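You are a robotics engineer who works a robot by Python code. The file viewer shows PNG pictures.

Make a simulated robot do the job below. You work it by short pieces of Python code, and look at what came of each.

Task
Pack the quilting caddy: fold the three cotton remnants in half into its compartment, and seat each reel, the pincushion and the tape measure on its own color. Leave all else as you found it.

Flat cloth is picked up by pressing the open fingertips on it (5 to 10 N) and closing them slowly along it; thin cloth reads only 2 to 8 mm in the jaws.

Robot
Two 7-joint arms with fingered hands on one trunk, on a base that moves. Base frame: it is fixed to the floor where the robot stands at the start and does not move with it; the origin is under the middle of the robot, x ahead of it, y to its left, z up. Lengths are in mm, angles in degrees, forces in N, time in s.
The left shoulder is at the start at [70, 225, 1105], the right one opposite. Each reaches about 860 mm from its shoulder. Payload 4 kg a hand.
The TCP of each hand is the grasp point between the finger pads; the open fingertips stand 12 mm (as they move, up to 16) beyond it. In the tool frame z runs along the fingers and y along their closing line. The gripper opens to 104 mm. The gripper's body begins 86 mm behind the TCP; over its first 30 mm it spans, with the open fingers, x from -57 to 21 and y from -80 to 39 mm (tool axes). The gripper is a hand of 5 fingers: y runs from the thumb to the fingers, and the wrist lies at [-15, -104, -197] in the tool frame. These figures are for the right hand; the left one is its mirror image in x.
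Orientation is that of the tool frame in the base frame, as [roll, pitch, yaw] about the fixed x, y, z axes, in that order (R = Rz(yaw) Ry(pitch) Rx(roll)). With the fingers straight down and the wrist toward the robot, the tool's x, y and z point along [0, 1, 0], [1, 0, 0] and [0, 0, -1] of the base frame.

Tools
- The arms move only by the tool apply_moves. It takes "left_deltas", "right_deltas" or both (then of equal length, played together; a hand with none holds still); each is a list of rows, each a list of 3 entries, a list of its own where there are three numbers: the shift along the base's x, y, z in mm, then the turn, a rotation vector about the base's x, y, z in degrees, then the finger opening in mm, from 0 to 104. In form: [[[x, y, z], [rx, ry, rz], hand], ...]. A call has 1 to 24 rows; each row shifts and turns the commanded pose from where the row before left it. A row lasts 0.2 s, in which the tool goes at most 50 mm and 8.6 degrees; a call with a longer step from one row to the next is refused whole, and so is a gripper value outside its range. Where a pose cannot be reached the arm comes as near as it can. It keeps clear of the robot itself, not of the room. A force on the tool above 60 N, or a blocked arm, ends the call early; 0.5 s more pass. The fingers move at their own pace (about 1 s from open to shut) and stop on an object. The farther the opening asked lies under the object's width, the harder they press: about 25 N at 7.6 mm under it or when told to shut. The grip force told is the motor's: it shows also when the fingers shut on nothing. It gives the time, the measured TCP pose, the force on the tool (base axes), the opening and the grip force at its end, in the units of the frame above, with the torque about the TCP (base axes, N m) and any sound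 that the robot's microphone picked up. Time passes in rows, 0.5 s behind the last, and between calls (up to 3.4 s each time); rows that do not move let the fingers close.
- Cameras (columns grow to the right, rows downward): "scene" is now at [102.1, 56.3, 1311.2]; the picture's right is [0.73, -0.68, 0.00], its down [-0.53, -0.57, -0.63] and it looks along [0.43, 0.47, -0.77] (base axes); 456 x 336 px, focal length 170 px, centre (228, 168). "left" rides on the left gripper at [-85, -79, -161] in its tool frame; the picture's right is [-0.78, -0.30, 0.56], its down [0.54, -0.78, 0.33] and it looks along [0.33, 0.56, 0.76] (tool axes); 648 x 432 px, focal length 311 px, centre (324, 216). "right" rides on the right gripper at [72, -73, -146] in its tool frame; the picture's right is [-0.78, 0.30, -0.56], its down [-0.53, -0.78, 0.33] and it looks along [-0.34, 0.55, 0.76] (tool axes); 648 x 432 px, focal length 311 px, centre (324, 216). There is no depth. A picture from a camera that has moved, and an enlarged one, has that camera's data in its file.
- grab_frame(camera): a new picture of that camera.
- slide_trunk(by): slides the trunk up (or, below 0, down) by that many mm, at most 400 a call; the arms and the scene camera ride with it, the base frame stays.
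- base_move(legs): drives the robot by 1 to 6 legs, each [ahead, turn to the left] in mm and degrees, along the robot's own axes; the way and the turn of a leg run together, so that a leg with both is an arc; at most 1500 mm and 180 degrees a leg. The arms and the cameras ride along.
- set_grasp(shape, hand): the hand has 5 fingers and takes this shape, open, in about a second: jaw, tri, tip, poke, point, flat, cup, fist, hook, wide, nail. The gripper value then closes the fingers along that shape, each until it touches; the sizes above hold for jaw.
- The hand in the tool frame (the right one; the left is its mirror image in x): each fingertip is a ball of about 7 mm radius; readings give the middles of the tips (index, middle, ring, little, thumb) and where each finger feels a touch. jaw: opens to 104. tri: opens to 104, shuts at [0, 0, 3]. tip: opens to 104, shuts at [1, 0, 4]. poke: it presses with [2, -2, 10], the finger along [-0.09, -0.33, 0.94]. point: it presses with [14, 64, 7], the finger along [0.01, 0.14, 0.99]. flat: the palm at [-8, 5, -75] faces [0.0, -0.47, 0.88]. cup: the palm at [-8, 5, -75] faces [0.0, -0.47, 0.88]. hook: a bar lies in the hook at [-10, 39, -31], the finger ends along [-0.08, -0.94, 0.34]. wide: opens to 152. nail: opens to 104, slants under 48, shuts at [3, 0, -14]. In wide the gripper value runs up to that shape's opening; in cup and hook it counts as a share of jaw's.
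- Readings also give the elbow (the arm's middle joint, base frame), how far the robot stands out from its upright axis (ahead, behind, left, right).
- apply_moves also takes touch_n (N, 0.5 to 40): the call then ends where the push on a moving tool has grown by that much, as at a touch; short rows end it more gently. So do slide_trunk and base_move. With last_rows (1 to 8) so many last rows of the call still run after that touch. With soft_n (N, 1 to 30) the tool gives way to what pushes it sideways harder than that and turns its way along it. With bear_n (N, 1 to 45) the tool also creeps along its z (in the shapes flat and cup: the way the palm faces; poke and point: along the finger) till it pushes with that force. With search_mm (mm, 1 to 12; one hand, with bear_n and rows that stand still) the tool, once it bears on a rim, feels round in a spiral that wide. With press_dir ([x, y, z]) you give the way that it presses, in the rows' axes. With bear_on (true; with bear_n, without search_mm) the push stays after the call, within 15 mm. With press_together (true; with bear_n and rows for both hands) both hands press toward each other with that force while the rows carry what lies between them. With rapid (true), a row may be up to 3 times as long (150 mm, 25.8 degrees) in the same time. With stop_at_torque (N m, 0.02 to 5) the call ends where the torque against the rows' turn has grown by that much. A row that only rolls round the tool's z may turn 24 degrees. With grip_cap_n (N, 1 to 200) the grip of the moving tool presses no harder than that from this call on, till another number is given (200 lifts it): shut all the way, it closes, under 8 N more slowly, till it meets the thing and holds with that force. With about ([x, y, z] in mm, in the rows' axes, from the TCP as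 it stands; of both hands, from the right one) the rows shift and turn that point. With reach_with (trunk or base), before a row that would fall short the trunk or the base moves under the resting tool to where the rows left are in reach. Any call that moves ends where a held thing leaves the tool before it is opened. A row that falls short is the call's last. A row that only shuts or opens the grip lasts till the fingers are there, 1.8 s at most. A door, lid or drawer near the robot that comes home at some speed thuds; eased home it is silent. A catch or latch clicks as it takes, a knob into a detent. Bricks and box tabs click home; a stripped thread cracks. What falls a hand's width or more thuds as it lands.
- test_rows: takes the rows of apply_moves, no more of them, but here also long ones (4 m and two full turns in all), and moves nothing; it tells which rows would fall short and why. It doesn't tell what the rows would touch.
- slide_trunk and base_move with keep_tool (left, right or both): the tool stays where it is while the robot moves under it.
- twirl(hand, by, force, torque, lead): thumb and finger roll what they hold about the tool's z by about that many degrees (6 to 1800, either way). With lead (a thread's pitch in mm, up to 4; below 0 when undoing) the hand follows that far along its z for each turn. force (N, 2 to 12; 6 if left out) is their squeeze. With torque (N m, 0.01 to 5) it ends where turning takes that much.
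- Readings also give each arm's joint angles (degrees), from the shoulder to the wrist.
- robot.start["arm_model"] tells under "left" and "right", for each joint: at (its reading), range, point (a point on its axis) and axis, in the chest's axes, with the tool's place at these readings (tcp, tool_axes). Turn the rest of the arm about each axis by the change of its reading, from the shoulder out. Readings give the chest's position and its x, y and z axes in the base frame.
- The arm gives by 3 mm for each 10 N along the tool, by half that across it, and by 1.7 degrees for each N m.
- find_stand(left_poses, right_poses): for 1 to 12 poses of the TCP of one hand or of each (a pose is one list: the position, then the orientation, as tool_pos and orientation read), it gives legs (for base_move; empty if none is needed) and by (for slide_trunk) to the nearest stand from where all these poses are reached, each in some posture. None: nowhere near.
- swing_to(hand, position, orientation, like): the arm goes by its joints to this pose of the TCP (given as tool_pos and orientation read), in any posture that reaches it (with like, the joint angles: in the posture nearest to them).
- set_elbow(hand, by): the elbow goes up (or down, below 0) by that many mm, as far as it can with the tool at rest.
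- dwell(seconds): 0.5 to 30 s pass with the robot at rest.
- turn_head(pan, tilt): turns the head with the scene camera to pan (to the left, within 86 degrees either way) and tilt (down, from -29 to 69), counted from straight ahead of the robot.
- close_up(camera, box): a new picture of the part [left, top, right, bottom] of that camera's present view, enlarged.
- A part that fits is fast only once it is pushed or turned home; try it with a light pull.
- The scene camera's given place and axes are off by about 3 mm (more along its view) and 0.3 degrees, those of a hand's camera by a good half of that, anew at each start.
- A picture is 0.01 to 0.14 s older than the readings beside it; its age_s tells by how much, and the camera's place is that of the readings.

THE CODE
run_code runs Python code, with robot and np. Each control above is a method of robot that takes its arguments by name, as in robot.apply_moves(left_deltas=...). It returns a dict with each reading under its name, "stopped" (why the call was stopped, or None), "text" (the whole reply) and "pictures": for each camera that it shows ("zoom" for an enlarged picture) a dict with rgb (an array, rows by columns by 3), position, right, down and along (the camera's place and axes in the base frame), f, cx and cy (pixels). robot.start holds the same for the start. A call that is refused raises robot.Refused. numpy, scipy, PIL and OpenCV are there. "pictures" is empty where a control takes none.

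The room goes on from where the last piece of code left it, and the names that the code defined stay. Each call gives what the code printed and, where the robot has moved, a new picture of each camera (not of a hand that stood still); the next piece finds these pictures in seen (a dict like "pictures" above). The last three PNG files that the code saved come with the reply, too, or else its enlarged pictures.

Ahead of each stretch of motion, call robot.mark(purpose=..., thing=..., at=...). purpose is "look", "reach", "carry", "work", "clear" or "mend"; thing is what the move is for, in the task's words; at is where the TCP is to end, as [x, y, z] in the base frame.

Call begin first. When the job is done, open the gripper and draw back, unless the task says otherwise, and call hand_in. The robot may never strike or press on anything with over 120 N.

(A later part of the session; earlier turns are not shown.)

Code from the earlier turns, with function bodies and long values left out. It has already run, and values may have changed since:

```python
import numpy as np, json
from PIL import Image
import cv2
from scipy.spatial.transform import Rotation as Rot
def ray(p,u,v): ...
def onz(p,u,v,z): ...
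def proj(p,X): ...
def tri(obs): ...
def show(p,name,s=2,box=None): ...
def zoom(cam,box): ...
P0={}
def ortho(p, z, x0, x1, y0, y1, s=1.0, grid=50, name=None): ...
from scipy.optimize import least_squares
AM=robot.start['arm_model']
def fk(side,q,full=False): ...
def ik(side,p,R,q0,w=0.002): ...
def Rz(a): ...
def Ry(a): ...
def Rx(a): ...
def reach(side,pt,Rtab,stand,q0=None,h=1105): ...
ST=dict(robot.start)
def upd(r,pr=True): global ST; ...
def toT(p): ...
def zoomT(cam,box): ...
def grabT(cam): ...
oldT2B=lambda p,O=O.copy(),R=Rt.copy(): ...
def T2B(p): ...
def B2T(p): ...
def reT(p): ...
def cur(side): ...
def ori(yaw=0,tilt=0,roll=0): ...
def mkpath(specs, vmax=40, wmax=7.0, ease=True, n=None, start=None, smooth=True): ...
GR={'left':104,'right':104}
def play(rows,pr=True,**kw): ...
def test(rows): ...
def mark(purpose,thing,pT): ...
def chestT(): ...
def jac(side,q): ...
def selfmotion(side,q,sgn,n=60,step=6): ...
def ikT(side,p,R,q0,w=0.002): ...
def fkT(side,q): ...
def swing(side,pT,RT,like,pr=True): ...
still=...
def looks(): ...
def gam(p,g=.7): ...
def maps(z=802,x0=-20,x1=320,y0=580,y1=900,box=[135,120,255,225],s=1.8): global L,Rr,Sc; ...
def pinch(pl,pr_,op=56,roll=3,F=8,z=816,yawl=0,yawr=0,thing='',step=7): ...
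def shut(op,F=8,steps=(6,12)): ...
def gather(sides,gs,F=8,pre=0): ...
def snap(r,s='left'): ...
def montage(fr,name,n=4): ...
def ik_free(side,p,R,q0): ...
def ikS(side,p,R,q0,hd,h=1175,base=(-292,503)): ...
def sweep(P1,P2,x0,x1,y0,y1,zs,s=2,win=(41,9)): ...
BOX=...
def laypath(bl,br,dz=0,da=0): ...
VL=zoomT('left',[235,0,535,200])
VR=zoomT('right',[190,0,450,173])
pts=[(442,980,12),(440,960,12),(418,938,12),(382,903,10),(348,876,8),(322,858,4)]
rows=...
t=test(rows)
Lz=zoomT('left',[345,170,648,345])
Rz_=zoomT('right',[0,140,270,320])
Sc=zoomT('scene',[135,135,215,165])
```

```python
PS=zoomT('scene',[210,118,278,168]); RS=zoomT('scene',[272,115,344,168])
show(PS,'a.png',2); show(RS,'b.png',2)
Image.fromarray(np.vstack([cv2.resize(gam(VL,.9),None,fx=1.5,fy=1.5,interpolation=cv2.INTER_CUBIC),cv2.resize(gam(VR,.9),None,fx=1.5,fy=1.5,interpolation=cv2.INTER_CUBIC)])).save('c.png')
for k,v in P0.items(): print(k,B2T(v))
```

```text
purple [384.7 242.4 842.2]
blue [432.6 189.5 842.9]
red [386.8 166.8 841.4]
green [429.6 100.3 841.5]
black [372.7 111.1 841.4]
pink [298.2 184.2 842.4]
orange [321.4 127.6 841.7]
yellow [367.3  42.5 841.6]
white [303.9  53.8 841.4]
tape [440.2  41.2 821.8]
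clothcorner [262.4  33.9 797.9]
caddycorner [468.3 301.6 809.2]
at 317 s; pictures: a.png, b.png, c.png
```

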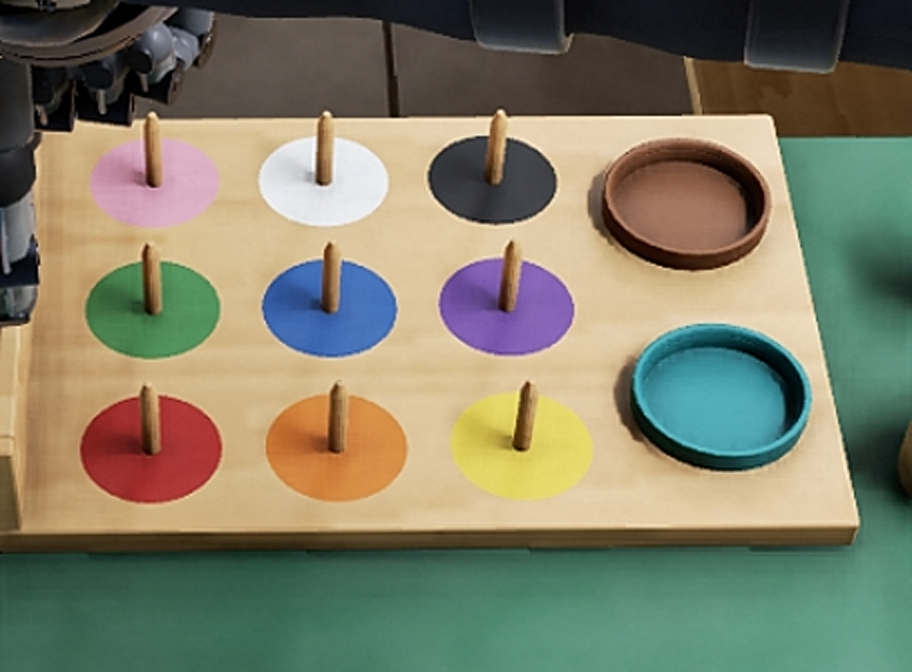

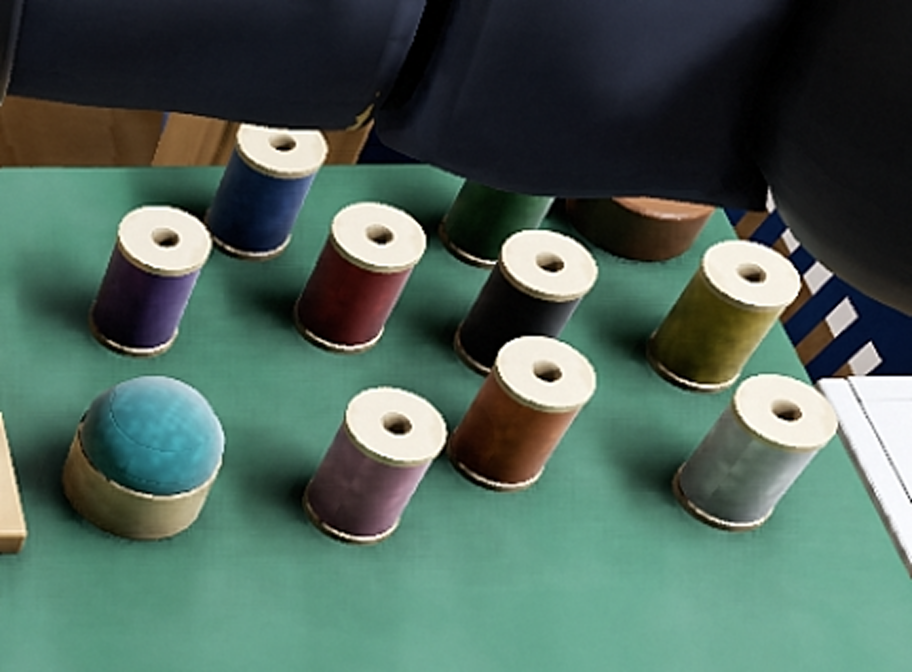

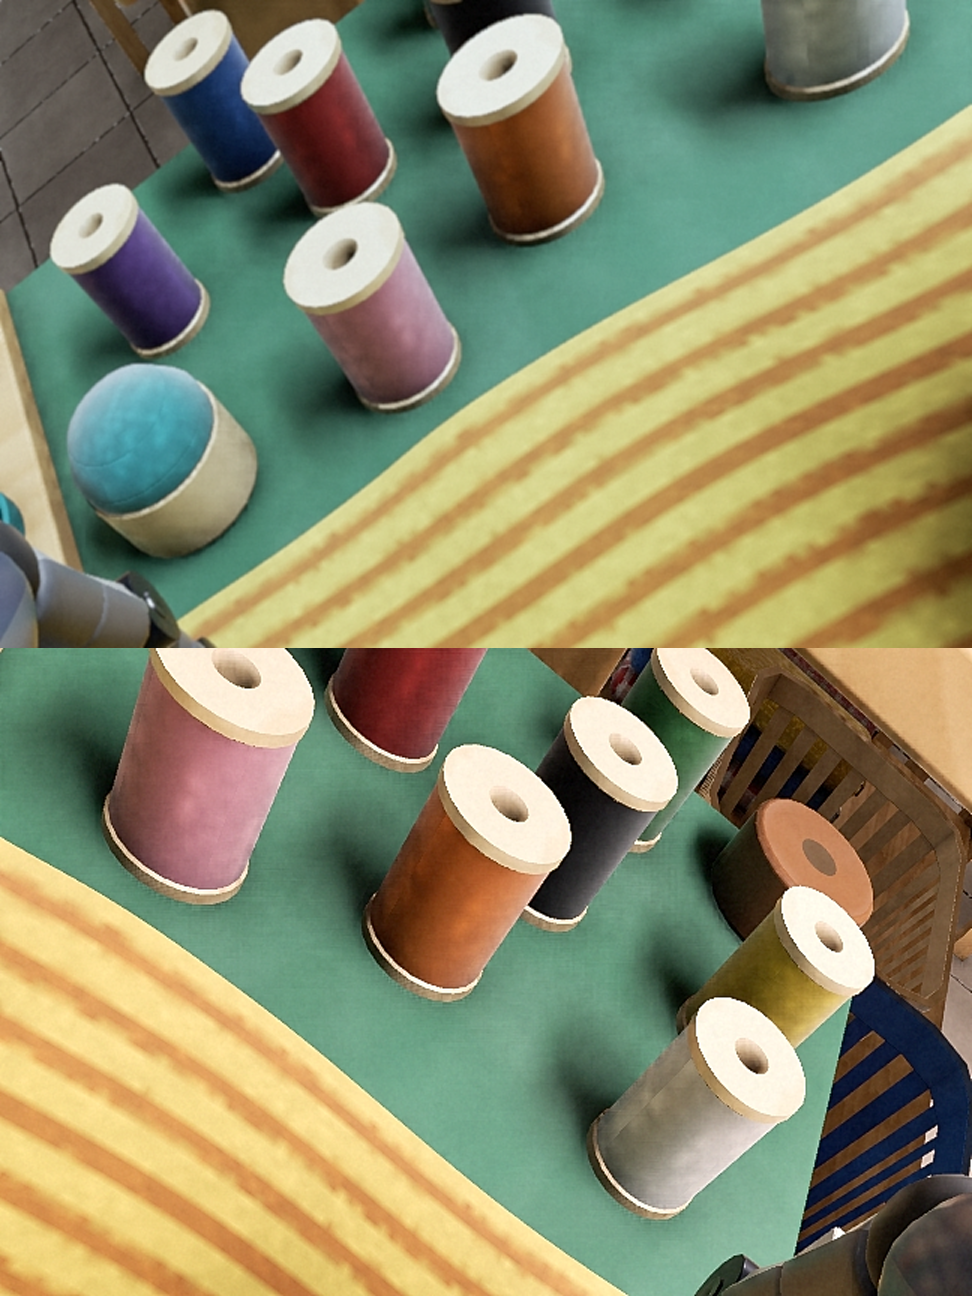

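```python
print(cur('right'), GR)
for n,v in [('VL',VL),('VR',VR),('RS',RS),('PS',PS)]:
    print(n, {k:(np.round(v[k],3) if k!='rgb' else v[k].shape) for k in v if k in('position','along','f','cx','cy','rgb')})
```

```text
(array([299.2, 559.3, 935. ]), array([[ 0. ,  1. , -0. ],
       [ 1. , -0. ,  0.1],
       [ 0.1, -0. , -1. ]])) {'left': 50.0, 'right': 50.0}
VL {'position': array([  77.2,  189.8, 1004.3]), 'along': array([ 0.6,  0.2, -0.8]), 'f': np.float64(670.9), 'cx': np.float64(192.2), 'cy': np.float64(466.6), 'rgb': (432, 648, 3)}
VR {'position': array([ 72.5, 127.6, 990.3]), 'along': array([ 0.5, -0.3, -0.8]), 'f': np.float64(774.1), 'cx': np.float64(334.0), 'cy': np.float64(538.3), 'rgb': (432, 648, 3)}
RS {'position': array([-169.5,  501.8, 1375.4]), 'along': array([ 0.6, -0. , -0.8]), 'f': np.float64(1076.3), 'cx': np.float64(-278.7), 'cy': np.float64(335.8), 'rgb': (336, 456, 3)}
PS {'position': array([-169.5,  501.8, 1375.4]), 'along': array([ 0.6, -0. , -0.8]), 'f': np.float64(1139.6), 'cx': np.float64(120.7), 'cy': np.float64(335.6), 'rgb': (336, 456, 3)}
at 317 s; pictures: none, as the robot has not moved
```

```python
np.set_printoptions(precision=1,suppress=True)
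oL={'purple':(91,225),'blue':(185,48),'red':(287,61),'orange':(498,65),'pink':(340,254)}
oR={'pink':(235,668),'orange':(509,804),'black':(625,749),'green':(704,680),'yellow':(829,936),'white':(751,1056)}
oS={'purple':(165,237),'blue':(283,142),'red':(379,234),'black':(550,263),'orange':(547,371),'pink':(397,423),'yellow':(753,273),'white':(787,410)}
for k in ['purple','blue','red','green','black','pink','orange','yellow','white']:
    obs=[];txt=''
    if k in oL: obs.append((VL,oL[k][0]/1.5,oL[k][1]/1.5))
    if k in oR: obs.append((VR,oR[k][0]/1.5,(oR[k][1]-648)/1.5))
    if k in oS: obs.append((RS,oS[k][0]/2,oS[k][1]/2))
    print(k,[onz(*o,842.5)[:2] for o in obs], tri(obs) if len(obs)>1 else '')
S0=grabT('scene'); R0c=grabT('right')
show(S0,'a.png',2); show(R0c,'b.png',1.5)
```

```text
purple [array([385.4, 242.2]), array([386. , 241.9])] (array([385.6, 242.1, 842.6]), array([0.2, 0.2]))
blue [array([434.5, 189.9]), array([434.6, 188.9])] (array([433.2, 189.7, 843.4]), array([0.3, 0.3]))
red [array([387.4, 167.2]), array([386.7, 166.3])] (array([385.1, 167.3, 843.8]), array([0.2, 0.2]))
green [array([437.5,  97.4])] 
black [array([378.7, 108.4]), array([371.7, 110.5])] (array([371.9, 109.8, 844.2]), array([1.7, 1.7]))
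pink [array([298.9, 184.4]), array([304. , 183.4]), array([298.6, 183.3])] (array([298.7, 183.5, 843.8]), array([1.3, 2.1, 0.9]))
orange [array([321.8, 128.2]), array([326.5, 125.7]), array([321.1, 127. ])] (array([321.4, 127.1, 843.6]), array([1.4, 2.1, 1. ]))
yellow [array([371.8,  38.9]), array([366.1,  41.6])] (array([365.2,  41.7, 844.7]), array([1.4, 1.4]))
white [array([306.7,  51.5]), array([302.9,  53.1])] (array([302.3,  53.4, 844.3]), array([1., 1.]))
at 317 s; pictures: a.png, b.png
```

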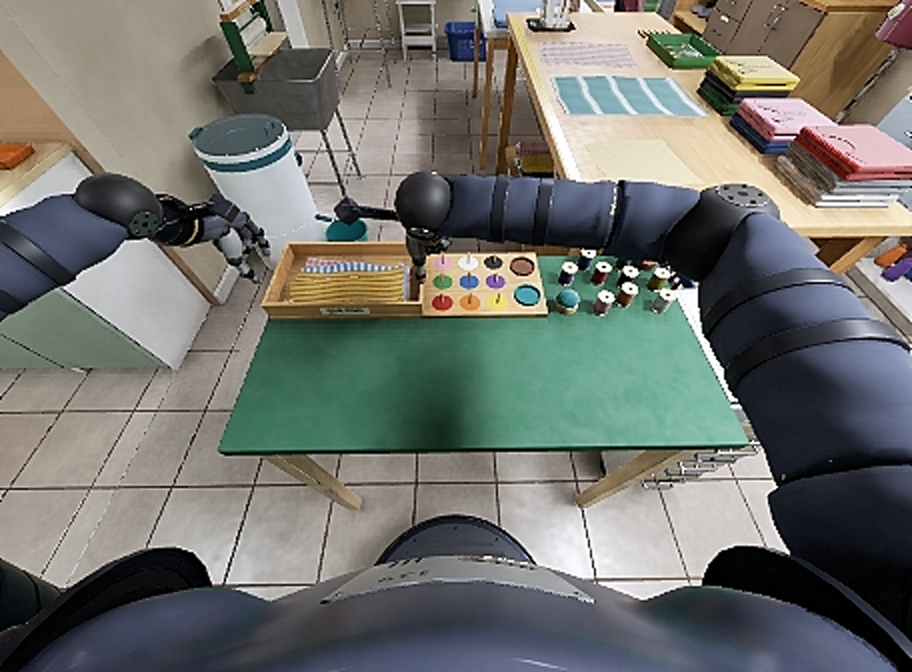

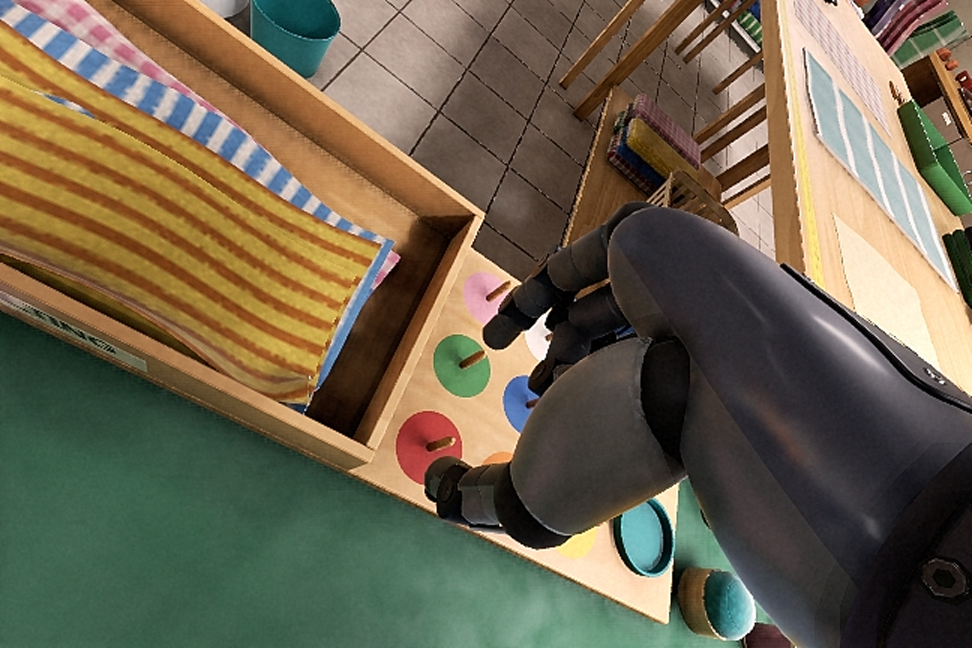

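```python
Z1=zoomT('right',[250,170,430,340]); Z2=zoomT('right',[390,320,540,430]); Z3=zoomT('scene',[255,120,345,165])
show(Z1,'a.png',2); show(Z2,'b.png',1.5); show(Z3,'c.png',2.5)
print(Z1['rgb'].shape,Z2['rgb'].shape,Z3['rgb'].shape)
print(ST['right_fingertips'] if 'right_fingertips' in ST else list(ST.keys()))
```

```text
(432, 648, 3) (432, 648, 3) (336, 456, 3)
[[0.2, 31.2, 3.7], [-9.8, -3.5, -46.9], [-25.4, -7.4, -54.2], [-36.1, -8.5, -61.9], [0.4, -32.8, 2.8]]
at 317 s; pictures: a.png, b.png, c.png
```

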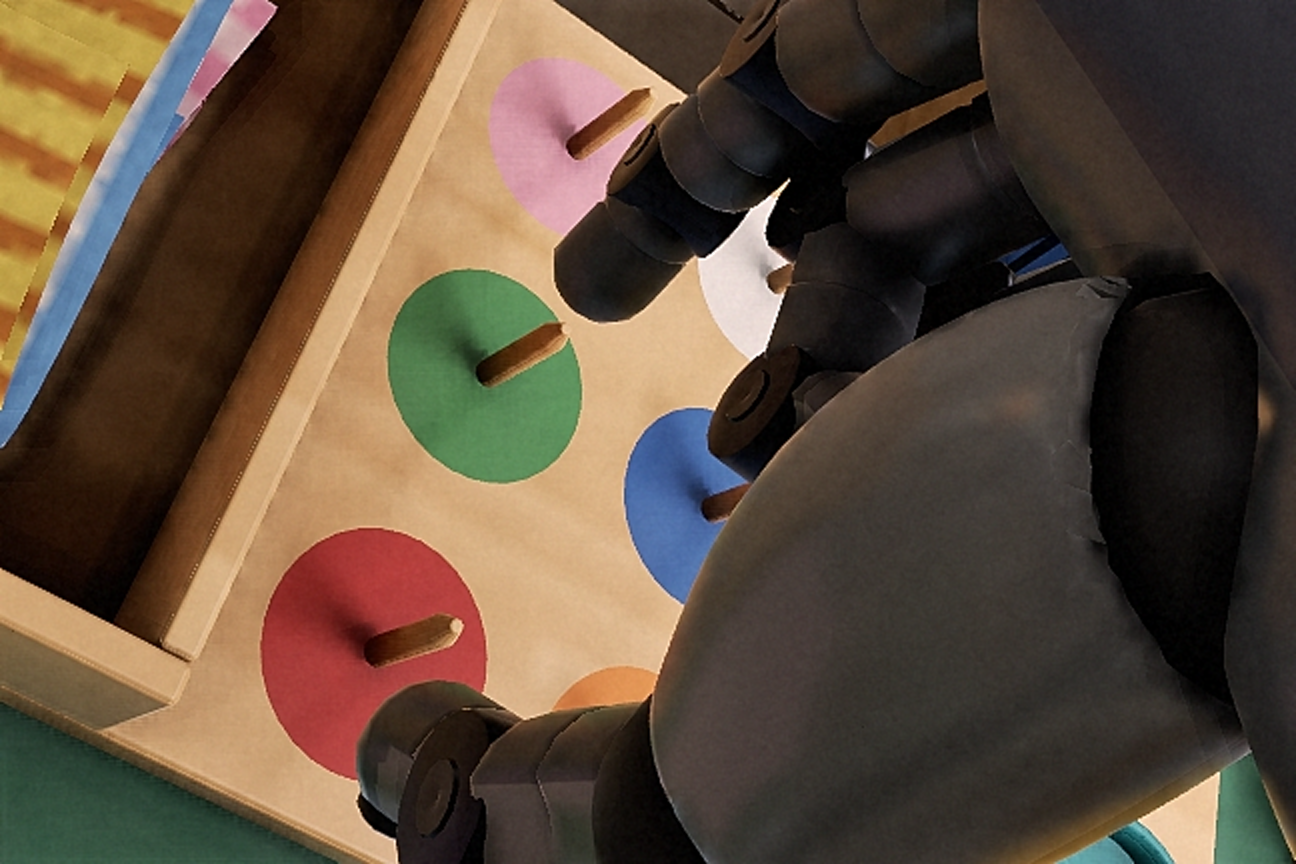

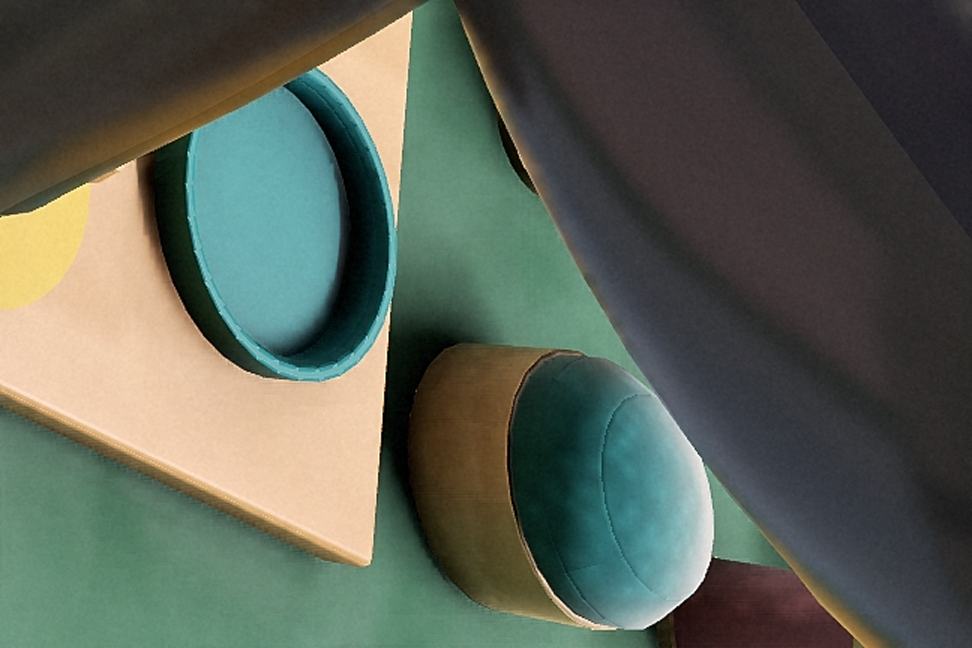

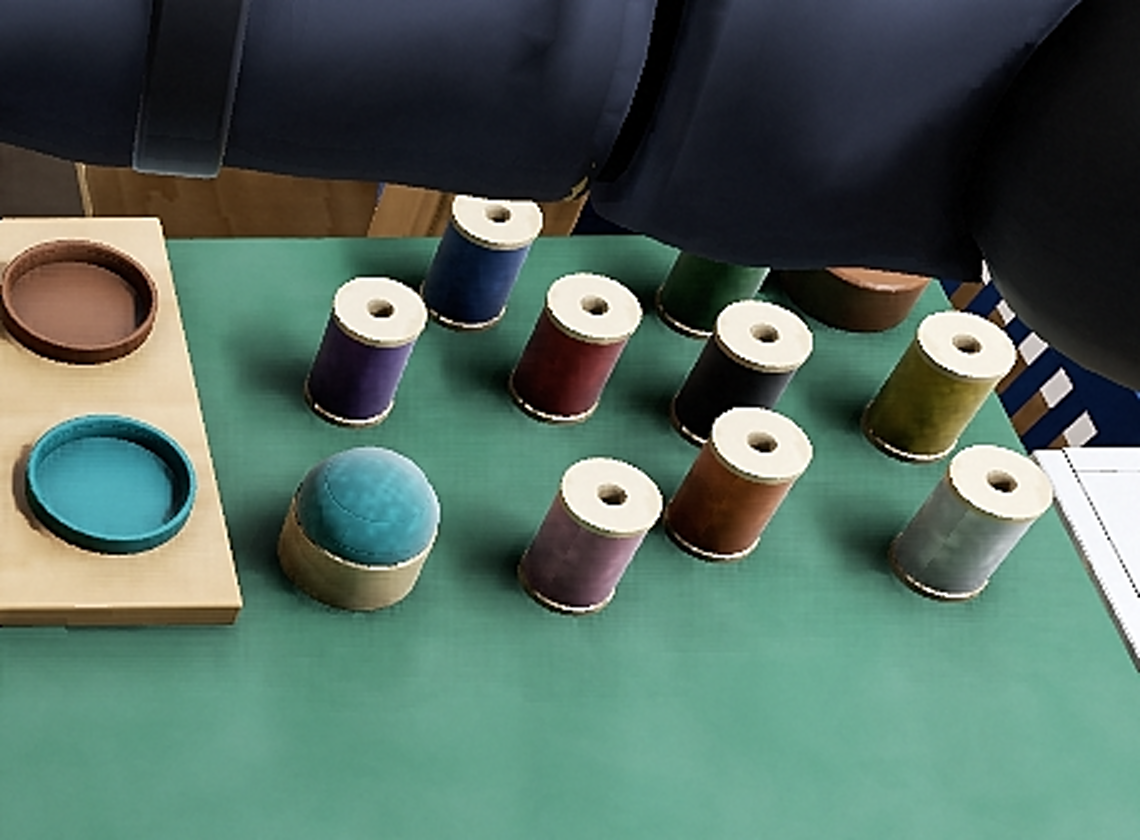

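```python
hb={'pink':((575,150),(651,91)),'green':((486,375),(565,326)),'red':((374,653),(456,625))}
sb={'pink':((155,181),(152,112)),'white':((324,180),(325,111)),'black':((493,179),(500,110)),'green':((153,308),(150,242)),'blue':((330,307),(331,242)),'purple':((507,305),(513,241)),'red':((151,448),(148,383)),'orange':((337,447),(338,381)),'yellow':((522,445),(529,381))}
for k in hb:
    for j in (0,1):
        print(k,j,tri([(Z1,hb[k][j][0]/2,hb[k][j][1]/2),(PS,sb[k][j][0]/2,sb[k][j][1]/2)]), 'hand',onz(Z1,hb[k][j][0]/2,hb[k][j][1]/2,[810,842][j]))
for k in sb: print(k,onz(PS,sb[k][0][0]/2,sb[k][0][1]/2,810),onz(PS,sb[k][1][0]/2,sb[k][1][1]/2,842))
a=ortho(Z1,810,280,470,430,570,4,10); b=ortho(PS,810,280,470,300,570,4,10)
Image.fromarray(a).save('a.png'); Image.fromarray(b).save('b.png')
```

```text
pink 0 (array([436.3, 525.9, 811.8]), array([0., 0.])) hand [437.8 525.2 810. ]
pink 1 (array([436.7, 526. , 842.8]), array([0.2, 0.2])) hand [437.3 525.8 842. ]
green 0 (array([375. , 525.9, 811.1]), array([0.1, 0.1])) hand [375.6 525.6 810. ]
green 1 (array([376. , 525.8, 841.4]), array([0.2, 0.2])) hand [375.8 525.9 842. ]
red 0 (array([313.4, 526.1, 810.1]), array([0.3, 0.3])) hand [313.2 526.3 810. ]
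red 1 (array([313.7, 525.8, 841.4]), array([0., 0.])) hand [313.5 526.  842. ]
pink [438.2 526.  810. ] [437.9 526.  842. ]
white [438.1 465.8 810. ] [437.8 466.4 842. ]
black [438.  405.6 810. ] [437.7 406.1 842. ]
green [376.2 526.  810. ] [375.1 525.9 842. ]
blue [376.  465.7 810. ] [374.4 466.4 842. ]
purple [376.3 405.4 810. ] [374.3 406.6 842. ]
red [313.8 525.9 810. ] [313.1 525.8 842. ]
orange [313.6 465.5 810. ] [313.3 466.3 842. ]
yellow [313.8 405.3 810. ] [312.7 406.5 842. ]
at 317 s; pictures: a.png, b.png
```

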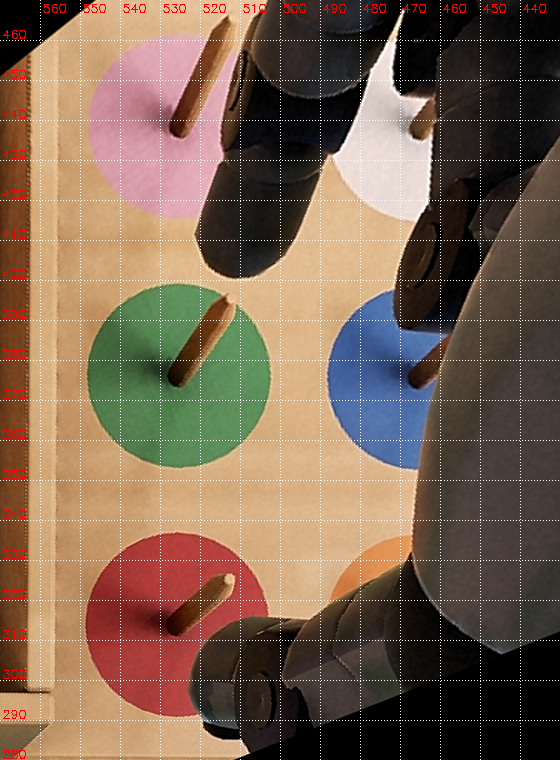

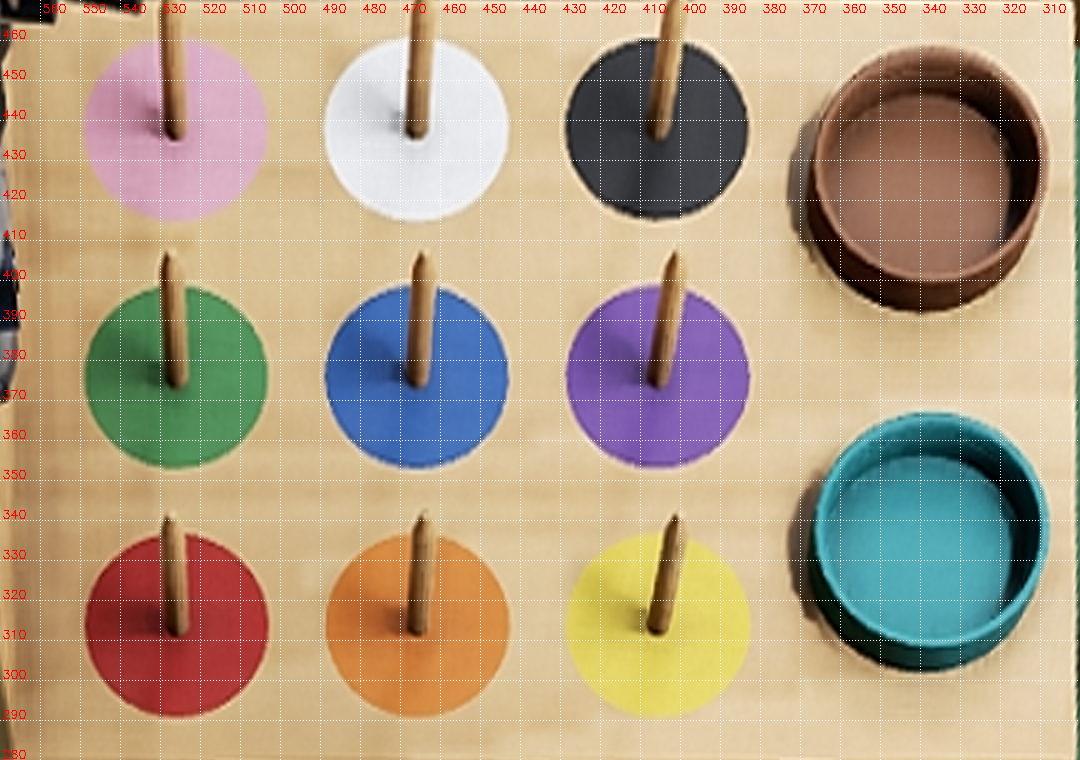

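```python
import json
am=robot.start['arm_model']['right']
print(json.dumps(am)[:1800])
print(chestT()); print(ST['right_joint angles'],B2T(ST['right_elbow']))
```

```text
{"at": [102.25, 13.03, -79.02, 101.28, -112.78, 98.98, -95.74], "range": [[-66.0, 170.0], [-23.0, 147.0], [-147.0, 147.0], [2.0, 144.0], [-164.0, 164.0], [-115.0, 115.0], [-172.0, 172.0]], "point": [[69.9, -155.2, 0.0], [69.9, -225.2, 0.0], [164.1, -247.5, 20.5], [387.5, -280.5, 72.9], [405.5, -183.8, 96.6], [402.6, 23.2, 136.3], [435.6, 23.4, 92.3]], "axis": [[0.0, -1.0, -0.0002], [0.2123, 0.0002, -0.9772], [0.9521, -0.2255, 0.2068], [-0.2503, -0.1858, 0.9502], [-0.0139, 0.982, 0.1884], [-0.7956, 0.1033, -0.5969], [0.6004, 0.003, -0.7997]], "slides": [false, false, false, false, false, false, false], "tcp": [506.7, 39.0, -61.1], "tool_axes": [[0.0009, 1.0, 0.0044], [1.0, -0.0009, -0.0018], [-0.0018, 0.0044, -1.0]]}
(array([-291.5,  503.1, 1174.9]), array([[ 1.,  0.,  0.],
       [-0.,  1.,  0.],
       [-0., -0.,  1.]]))
[86.7, 9.6, -93.4, 86.5, -129.3, 76.5, -96.5] [ 103.7  238.5 1155. ]
at 317 s; pictures: none, as the robot has not moved
```

```python
REEL={'purple':(384.7,242.4),'blue':(433.2,189.7),'red':(385.5,167.1),'green':(429.6,100.3),'black':(371,111),'pink':(297.8,184),'orange':(320.4,127.7),'yellow':(365.3,42.4),'white':(302.2,54)}
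PEG={'pink':(437.5,526),'white':(437.5,466),'black':(437.5,406),'green':(375.5,526),'blue':(375.5,466),'purple':(375.5,406),'red':(313.5,526),'orange':(313.5,466),'yellow':(313.5,406)}
lo,hi=np.array(AM['right']['range']).T
def best(p,R,q0,h=None):
    pc,Rc=chestT()
    if h: pc=pc.copy(); pc[2]=h
    pl=Rc.T@(np.array(p,float)-pc); Rl=Rc.T@R
    def f(q):
        pp,RR=fk('right',q); m=np.minimum(q-lo,hi-q)
        return np.r_[pp-pl,200*Rot.from_matrix(RR@Rl.T).as_rotvec(),0.03*np.maximum(0,35-m),0.001*(q-q0)]
    s=least_squares(f,np.clip(q0,lo+1,hi-1),bounds=(lo,hi),max_nfev=40)
    q=s.x; return q,np.linalg.norm(s.fun[:6]),np.minimum(q-lo,hi-q).min()
qa=np.array(ST['right_joint angles'])
pts={**{k:(*v,834) for k,v in REEL.items()},'tape':(440,41,820),'pin':(308,256,820),'p_pink':(437.5,526,844),'p_red':(313.5,526,844),'p_black':(437.5,406,844),'p_yel':(313.5,406,844),'cupB':(420,340,830)}
import time
t0=time.time()
for k,p in pts.items():
    s=''
    for y in (-30,0,20,40,60):
        q,e,m=best(p,ori(y),qa); s+=' | y%d e%.0f m%.0f q4 %.0f q5 %.0f q6 %.0f q7 %.0f'%(y,e,m,q[3],q[4],q[5],q[6])
    print(k,s)
print(time.time()-t0)
```

```text
purple  | y-30 e0 m35 q4 76 q5 -129 q6 62 q7 -91 | y0 e0 m39 q4 77 q5 -125 q6 46 q7 -129 | y20 e0 m9 q4 72 q5 -95 q6 29 q7 -163 | y40 e38 m0 q4 77 q5 -90 q6 18 q7 -172 | y60 e78 m0 q4 82 q5 -97 q6 1 q7 -172
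blue  | y-30 e0 m36 q4 58 q5 -128 q6 58 q7 -109 | y0 e0 m26 q4 58 q5 -100 q6 34 q7 -146 | y20 e20 m0 q4 59 q5 -90 q6 30 q7 -172 | y40 e65 m0 q4 68 q5 -90 q6 14 q7 -172 | y60 e25 m0 q4 2 q5 -164 q6 -68 q7 -92
red  | y-30 e0 m35 q4 74 q5 -129 q6 57 q7 -100 | y0 e0 m34 q4 73 q5 -111 q6 35 q7 -138 | y20 e11 m0 q4 70 q5 -90 q6 28 q7 -172 | y40 e56 m0 q4 78 q5 -90 q6 11 q7 -172 | y60 e22 m0 q4 2 q5 -164 q6 -75 q7 -94
green  | y-30 e0 m42 q4 53 q5 -122 q6 51 q7 -119 | y0 e0 m3 q4 49 q5 -90 q6 35 q7 -169 | y20 e43 m0 q4 60 q5 -90 q6 24 q7 -172 | y40 e85 m0 q4 68 q5 -90 q6 6 q7 -172 | y60 e36 m0 q4 2 q5 -164 q6 -69 q7 -97
black  | y-30 e0 m35 q4 75 q5 -129 q6 55 q7 -106 | y0 e0 m25 q4 72 q5 -104 q6 31 q7 -147 | y20 e23 m0 q4 73 q5 -90 q6 24 q7 -172 | y40 e66 m0 q4 79 q5 -92 q6 6 q7 -172 | y60 e16 m0 q4 2 q5 -164 q6 -77 q7 -97
pink  | y-30 e0 m28 q4 98 q5 -136 q6 63 q7 -84 | y0 e0 m34 q4 97 q5 -130 q6 42 q7 -119 | y20 e0 m16 q4 92 q5 -106 q6 28 q7 -156 | y40 e30 m0 q4 93 q5 -91 q6 10 q7 -172 | y60 e70 m0 q4 96 q5 -108 q6 6 q7 -172
orange  | y-30 e0 m31 q4 90 q5 -133 q6 56 q7 -94 | y0 e0 m35 q4 87 q5 -120 q6 39 q7 -137 | y20 e7 m0 q4 83 q5 -90 q6 24 q7 -172 | y40 e50 m0 q4 88 q5 -95 q6 9 q7 -172 | y60 e89 m0 q4 91 q5 -112 q6 3 q7 -172
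yellow  | y-30 e0 m39 q4 70 q5 -125 q6 49 q7 -116 | y0 e0 m4 q4 64 q5 -90 q6 31 q7 -168 | y20 e43 m0 q4 72 q5 -90 q6 19 q7 -172 | y40 e83 m0 q4 77 q5 -97 q6 5 q7 -172 | y60 e17 m0 q4 2 q5 -164 q6 -77 q7 -101
white  | y-30 e0 m33 q4 88 q5 -131 q6 50 q7 -102 | y0 e0 m22 q4 83 q5 -107 q6 30 q7 -150 | y20 e26 m0 q4 84 q5 -90 q6 17 q7 -172 | y40 e68 m0 q4 88 q5 -102 q6 9 q7 -172 | y60 e28 m0 q4 2 q5 -164 q6 -86 q7 -102
tape  | y-30 e0 m35 q4 37 q5 -111 q6 43 q7 -134 | y0 e21 m0 q4 43 q5 -90 q6 31 q7 -172 | y20 e64 m0 q4 55 q5 -90 q6 19 q7 -172 | y40 e103 m0 q4 63 q5 -91 q6 0 q7 -172 | y60 e59 m0 q4 5 q5 -164 q6 -64 q7 -102
pin  | y-30 e0 m29 q4 95 q5 -135 q6 67 q7 -77 | y0 e0 m29 q4 96 q5 -135 q6 46 q7 -107 | y20 e0 m33 q4 92 q5 -120 q6 32 q7 -139 | y40 e14 m0 q4 89 q5 -90 q6 15 q7 -172 | y60 e53 m0 q4 93 q5 -100 q6 4 q7 -172
p_pink  | y-30 e4 m0 q4 8 q5 -130 q6 63 q7 -106 | y0 e0 m18 q4 38 q5 -129 q6 55 q7 -126 | y20 e0 m22 q4 39 q5 -101 q6 40 q7 -150 | y40 e19 m0 q4 44 q5 -90 q6 34 q7 -172 | y60 e63 m0 q4 57 q5 -90 q6 22 q7 -172
p_red  | y-30 e0 m24 q4 72 q5 -128 q6 84 q7 -71 | y0 e0 m32 q4 82 q5 -130 q6 63 q7 -91 | y20 e0 m35 q4 83 q5 -129 q6 52 q7 -114 | y40 e0 m32 q4 80 q5 -112 q6 35 q7 -140 | y60 e15 m0 q4 78 q5 -90 q6 26 q7 -172
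p_black  | y-30 e0 m29 q4 47 q5 -129 q6 68 q7 -97 | y0 e0 m36 q4 56 q5 -128 q6 54 q7 -127 | y20 e0 m18 q4 54 q5 -99 q6 37 q7 -154 | y40 e27 m0 q4 58 q5 -90 q6 30 q7 -172 | y60 e72 m0 q4 68 q5 -90 q6 14 q7 -172
p_yel  | y-30 e0 m35 q4 88 q5 -129 q6 78 q7 -70 | y0 e0 m31 q4 94 q5 -133 q6 57 q7 -94 | y20 e0 m35 q4 93 q5 -129 q6 48 q7 -123 | y40 e0 m19 q4 88 q5 -105 q6 29 q7 -153 | y60 e29 m0 q4 89 q5 -90 q6 15 q7 -172
cupB  | y-30 e0 m35 q4 60 q5 -129 q6 66 q7 -93 | y0 e0 m36 q4 65 q5 -128 q6 51 q7 -126 | y20 e0 m17 q4 62 q5 -96 q6 31 q7 -155 | y40 e31 m0 q4 66 q5 -90 q6 25 q7 -172 | y60 e73 m0 q4 73 q5 -90 q6 6 q7 -172
3.140775680541992
at 317 s; pictures: none, as the robot has not moved
```

```python
k='pink'; pr=np.array([*REEL[k],872.])
mark('reach','pink reel',[*REEL[k],835])
r=upd(robot.set_grasp(shape='tri',hand='right')); print(r['right_fingertips']); GR['right']=100
rows=mkpath({'right':[((297,330,925),ori(-12),60),(pr,ori(-20),48)]},vmax=45)
print(len(rows['right_deltas']),test(rows))
```

```text
t 317.8 stop None base [-78.5, 609.9, 11.5] chest z 1174.9
  left T [295.1 849.7 945.2] ori [178.2, 6.3, 102.1] F [0.2, 0.7, -1.7] w 48.6 g 0.1 elbT [ -91.5 1029.6 1139.9] q [72.2, 70.2, -74.7, 101.7, 65.7, -54.2, 39.3]
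  right T [299.5 559.9 934.7] ori [-179.8, -2.8, 102.0] F [-0.3, 1.9, -1.8] w 92.9 g 0.1 elbT [ 103.9  239.4 1155. ] q [86.7, 9.5, -93.4, 86.4, -129.2, 76.5, -96.5]
[[7.8, 56.9, 3.6], [-9.6, 54.6, 4.4], [-25.4, -7.4, -54.2], [-36.1, -8.5, -61.9], [0.1, -59.0, 2.2]]
11 every row is in reach
right fingertips at the last pose, as now bent (base frame): [[625.0, 422.0, 869.0], [623.0, 406.0, 868.0], [555.0, 399.0, 927.0], [552.0, 388.0, 934.0], [507.0, 431.0, 871.0]]
at 318 s; pictures: scene, right
```

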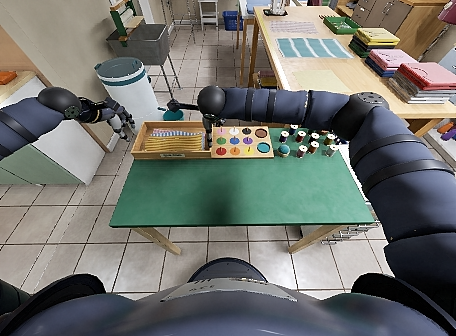

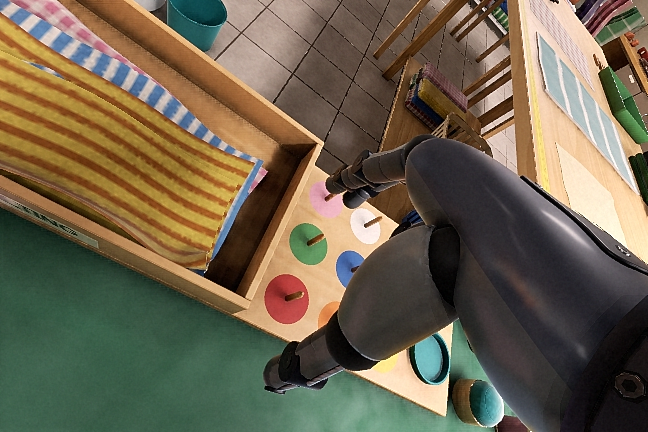

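```python
rows=mkpath({'right':[((297,300,918),ori(-6),56),(pr,ori(-10),48)]},vmax=45)
r=play(rows); print(r['right_fingertips'])
H=grabT('right'); show(H,'a.png',1.5)
ortho(H,844,240,470,20,300,3.5,10,'b.png');
```

```text
t 323.1 stop None base [-78.5, 609.9, 11.5] chest z 1174.6
  left T [295.1 849.7 945.3] ori [178.1, 6.3, 102.1] F [0.1, -0.5, -1.3] w 48.6 g 0.1 elbT [ -91.5 1029.6 1139.9] q [72.2, 70.2, -74.7, 101.7, 65.8, -54.2, 39.3]
  right T [298.3 183.7 871.1] ori [179.8, -0.1, 92.3] F [0.3, 1.5, -0.7] w 48.2 g 0.0 elbT [ -45.9    0.7 1142. ] q [80.5, 59.6, -96.4, 100.9, -132.1, 56.7, -114.0]
  >> right joints allow a turn about the tool's z of: [170.0, -30.0] | stops so far: 1, the hardest at 80 N
[[8.6, 30.7, 4.3], [-9.7, 30.6, 4.3], [-25.4, -7.4, -54.2], [-37.6, -8.3, -61.9], [0.5, -31.8, 3.1]]
at 323 s; pictures: scene, right, a.png, b.png
```

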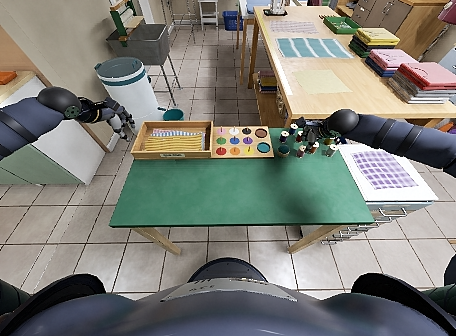

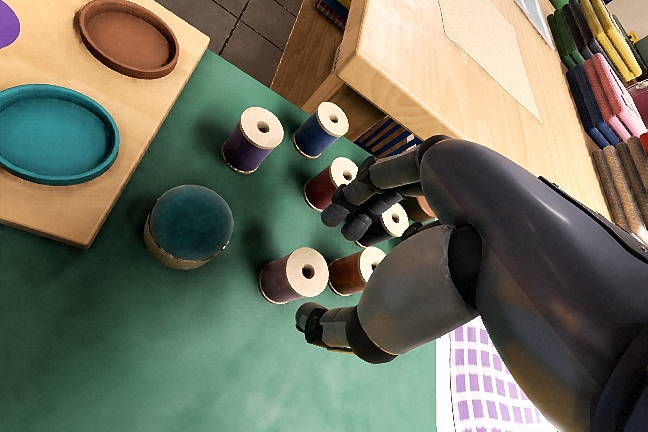

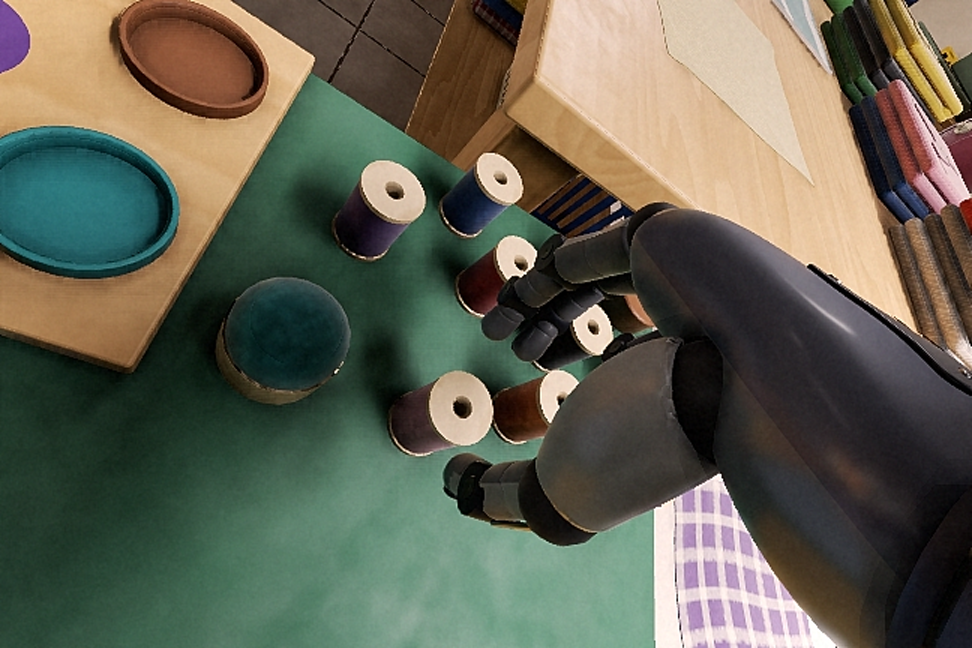

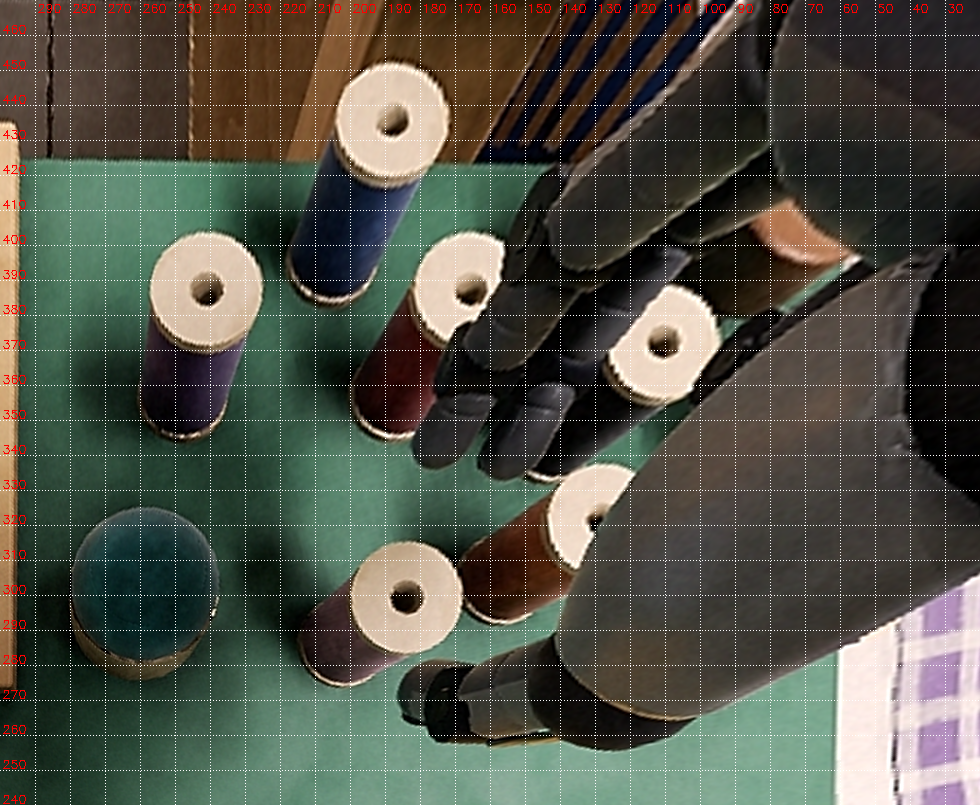

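```python
def topfit(p,c,z,R=16.0,rng=26,s=6,name=None):
    im=ortho(p,z,c[0]-rng,c[0]+rng,c[1]-rng,c[1]+rng,s,0)
    f=im.astype(float); g=f.min(2)
    thr=0.62*np.percentile(g[int((rng-13)*s):int((rng+13)*s),int((rng-13)*s):int((rng+13)*s)],85)
    m=(g>thr).astype(np.float32)
    n=int(2*(R+3)*s)|1; yy,xx=np.mgrid[:n,:n]-n//2; rr=np.hypot(xx,yy)/s
    T=((rr>4.6)&(rr<R)).astype(np.float32)-1.5*(rr<4.0)-0.6*((rr>R+.3)&(rr<R+3))
    res=cv2.matchTemplate(m,T.astype(np.float32),cv2.TM_CCORR); i,j=np.unravel_index(res.argmax(),res.shape)
    i+=n//2; j+=n//2
    cc=np.array([c[0]+rng-(i+.5)/s,c[1]+rng-(j+.5)/s])
    cv2.circle(im,(int(j),int(i)),int(R*s),(255,0,0),1); cv2.circle(im,(int(j),int(i)),int(4.5*s),(0,255,0),1)
    if name: Image.fromarray(im).save(name)
    return cc,float(res.max()/T[T>0].sum()),im
ims=[]
for k2 in ['pink','purple','blue','red','black','orange']:
    cc,sc,im=topfit(H,REEL[k2],844); print(k2,cc,round(sc,2)); ims.append(im)
c,_,_=topfit(H,REEL['pink'],844)
g=np.array([c[0]-0.4,c[1],835.])
rows=mkpath({'right':[(g,ori(-10),48)]},vmax=14)
r=play(rows)
r=play({'right_deltas':still(1,20)},grip_cap_n=10); print(r['right_fingertips']); print(r['text'])
H2=zoomT('right',[260,190,420,350]); show(H2,'a.png',1.5)
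Image.fromarray(np.vstack([np.hstack(ims[:3]),np.hstack(ims[3:])])).save('b.png')
```

```text
pink [299.2 183.8] 0.97
purple [387.4 241. ] 0.98
blue [435.4 187.8] 0.96
red [387.4 165.7] 0.63
black [371.9 110.1] 0.82
orange [321.5 127.6] 0.5
t 324.4 stop None base [-78.5, 609.9, 11.5] chest z 1174.6
  left T [295.2 849.6 945.3] ori [178.1, 6.3, 102.1] F [0.8, -1.3, -1.3] w 48.6 g 0.0 elbT [ -91.5 1029.6 1139.9] q [72.2, 70.2, -74.7, 101.7, 65.8, -54.2, 39.3]
  right T [298.8 183.9 835.6] ori [179.8, -0.1, 92.3] F [-0.5, 1.1, 0.4] w 48.2 g 0.1 elbT [ -40.7    5.7 1128. ] q [76.6, 58.1, -97.2, 98.3, -136.1, 53.4, -111.4]
  >> right joints allow a turn about the tool's z of: [160.0, -30.0] | stops so far: 1, the hardest at 80 N
t 325.7 stop None base [-78.5, 609.9, 11.5] chest z 1174.6
  left T [295.1 849.6 945.3] ori [178.1, 6.3, 102.1] F [0.7, -1.5, -0.7] w 48.6 g 0.0 elbT [ -91.5 1029.6 1139.9] q [72.2, 70.2, -74.7, 101.7, 65.8, -54.2, 39.3]
  right T [298.9 183.9 836. ] ori [179.8, -0.1, 92.3] F [-0.4, 1.1, 0.3] w 24.8 g 9.4 elbT [ -41.7    5.9 1128. ] q [76.6, 58.1, -97.2, 98.3, -136.1, 53.4, -111.4]
  >> left_mean force: [0.65, -1.79, -1.09] | right_mean force: [-0.53, 0.91, 0.24] | right_touch: [[6.1, 14.5, 3.4], [-7.3, 14.1, 4.4], -, -, [-0.4, -14.6, 3.6]] | right joints allow a turn about the tool's z of: [160.0, -30.0] | stops so far: 1, the hardest at 80 N
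[[7.8, 17.6, 4.4], [-8.4, 19.2, 4.6], [-24.3, -7.0, -61.0], [-36.0, -8.2, -66.8], [0.2, -20.1, 3.0]]
clock: 325.7
left_tool_pos: [421.9, 1072.8, 945.3]
left_orientation: [178.1, 6.3, 102.1]
left_ft_force: [0.7, -1.5, -0.7]
left_mean force: [0.65, -1.79, -1.09]
left_moment: [0.18, -0.08, 0.06]
left_gripper_width: 48.6
left_grip_force: 0.0
left_shape: tip
left_fingertips: [[0.1, 31.9, 3.8], [8.3, -3.2, -46.8], [24.4, -6.9, -56.5], [36.2, -7.9, -62.2], [0.3, -33.2, 3.3]]
left_joint angles: [72.2, 70.2, -74.7, 101.7, 65.8, -54.2, 39.3]
left_elbow: [6.0, 1167.0, 1139.9]
right_tool_pos: [566.3, 422.9, 836.0]
right_orientation: [179.8, -0.1, 92.3]
right_ft_force: [-0.4, 1.1, 0.3]
right_mean force: [-0.53, 0.91, 0.24]
right_moment: [-0.06, -0.02, 0.05]
right_gripper_width: 24.8
right_grip_force: 9.4
right_shape: tri
right_fingertips: [[7.8, 17.6, 4.4], [-8.4, 19.2, 4.6], [-24.3, -7.0, -61.0], [-36.0, -8.2, -66.8], [0.2, -20.1, 3.0]]
right_touch: [[6.1, 14.5, 3.4], [-7.3, 14.1, 4.4], -, -, [-0.4, -14.6, 3.6]]
right_joint angles: [76.6, 58.1, -97.2, 98.3, -136.1, 53.4, -111.4]
right_elbow: [271.0, 177.0, 1128.0]
right joints allow a turn about the tool's z of: [160.0, -30.0]
trunk travel left (down, up): [-670.0, 270.0]
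robot x, y, heading: [-78.5, 609.9, 11.5]
stands out: [650.0, 270.0, 600.0, 560.0]
chest position: [-78.1, 610.1, 1174.6]
chest axes: [[0.9795, 0.2013, -0.0002], [-0.2013, 0.9795, 0.0], [0.0002, 0.0001, 1.0]]
head pan, tilt: [0.0, 55.1]
stops so far: 1, the hardest at 80 N
at 326 s; pictures: scene, right, a.png, b.png
```

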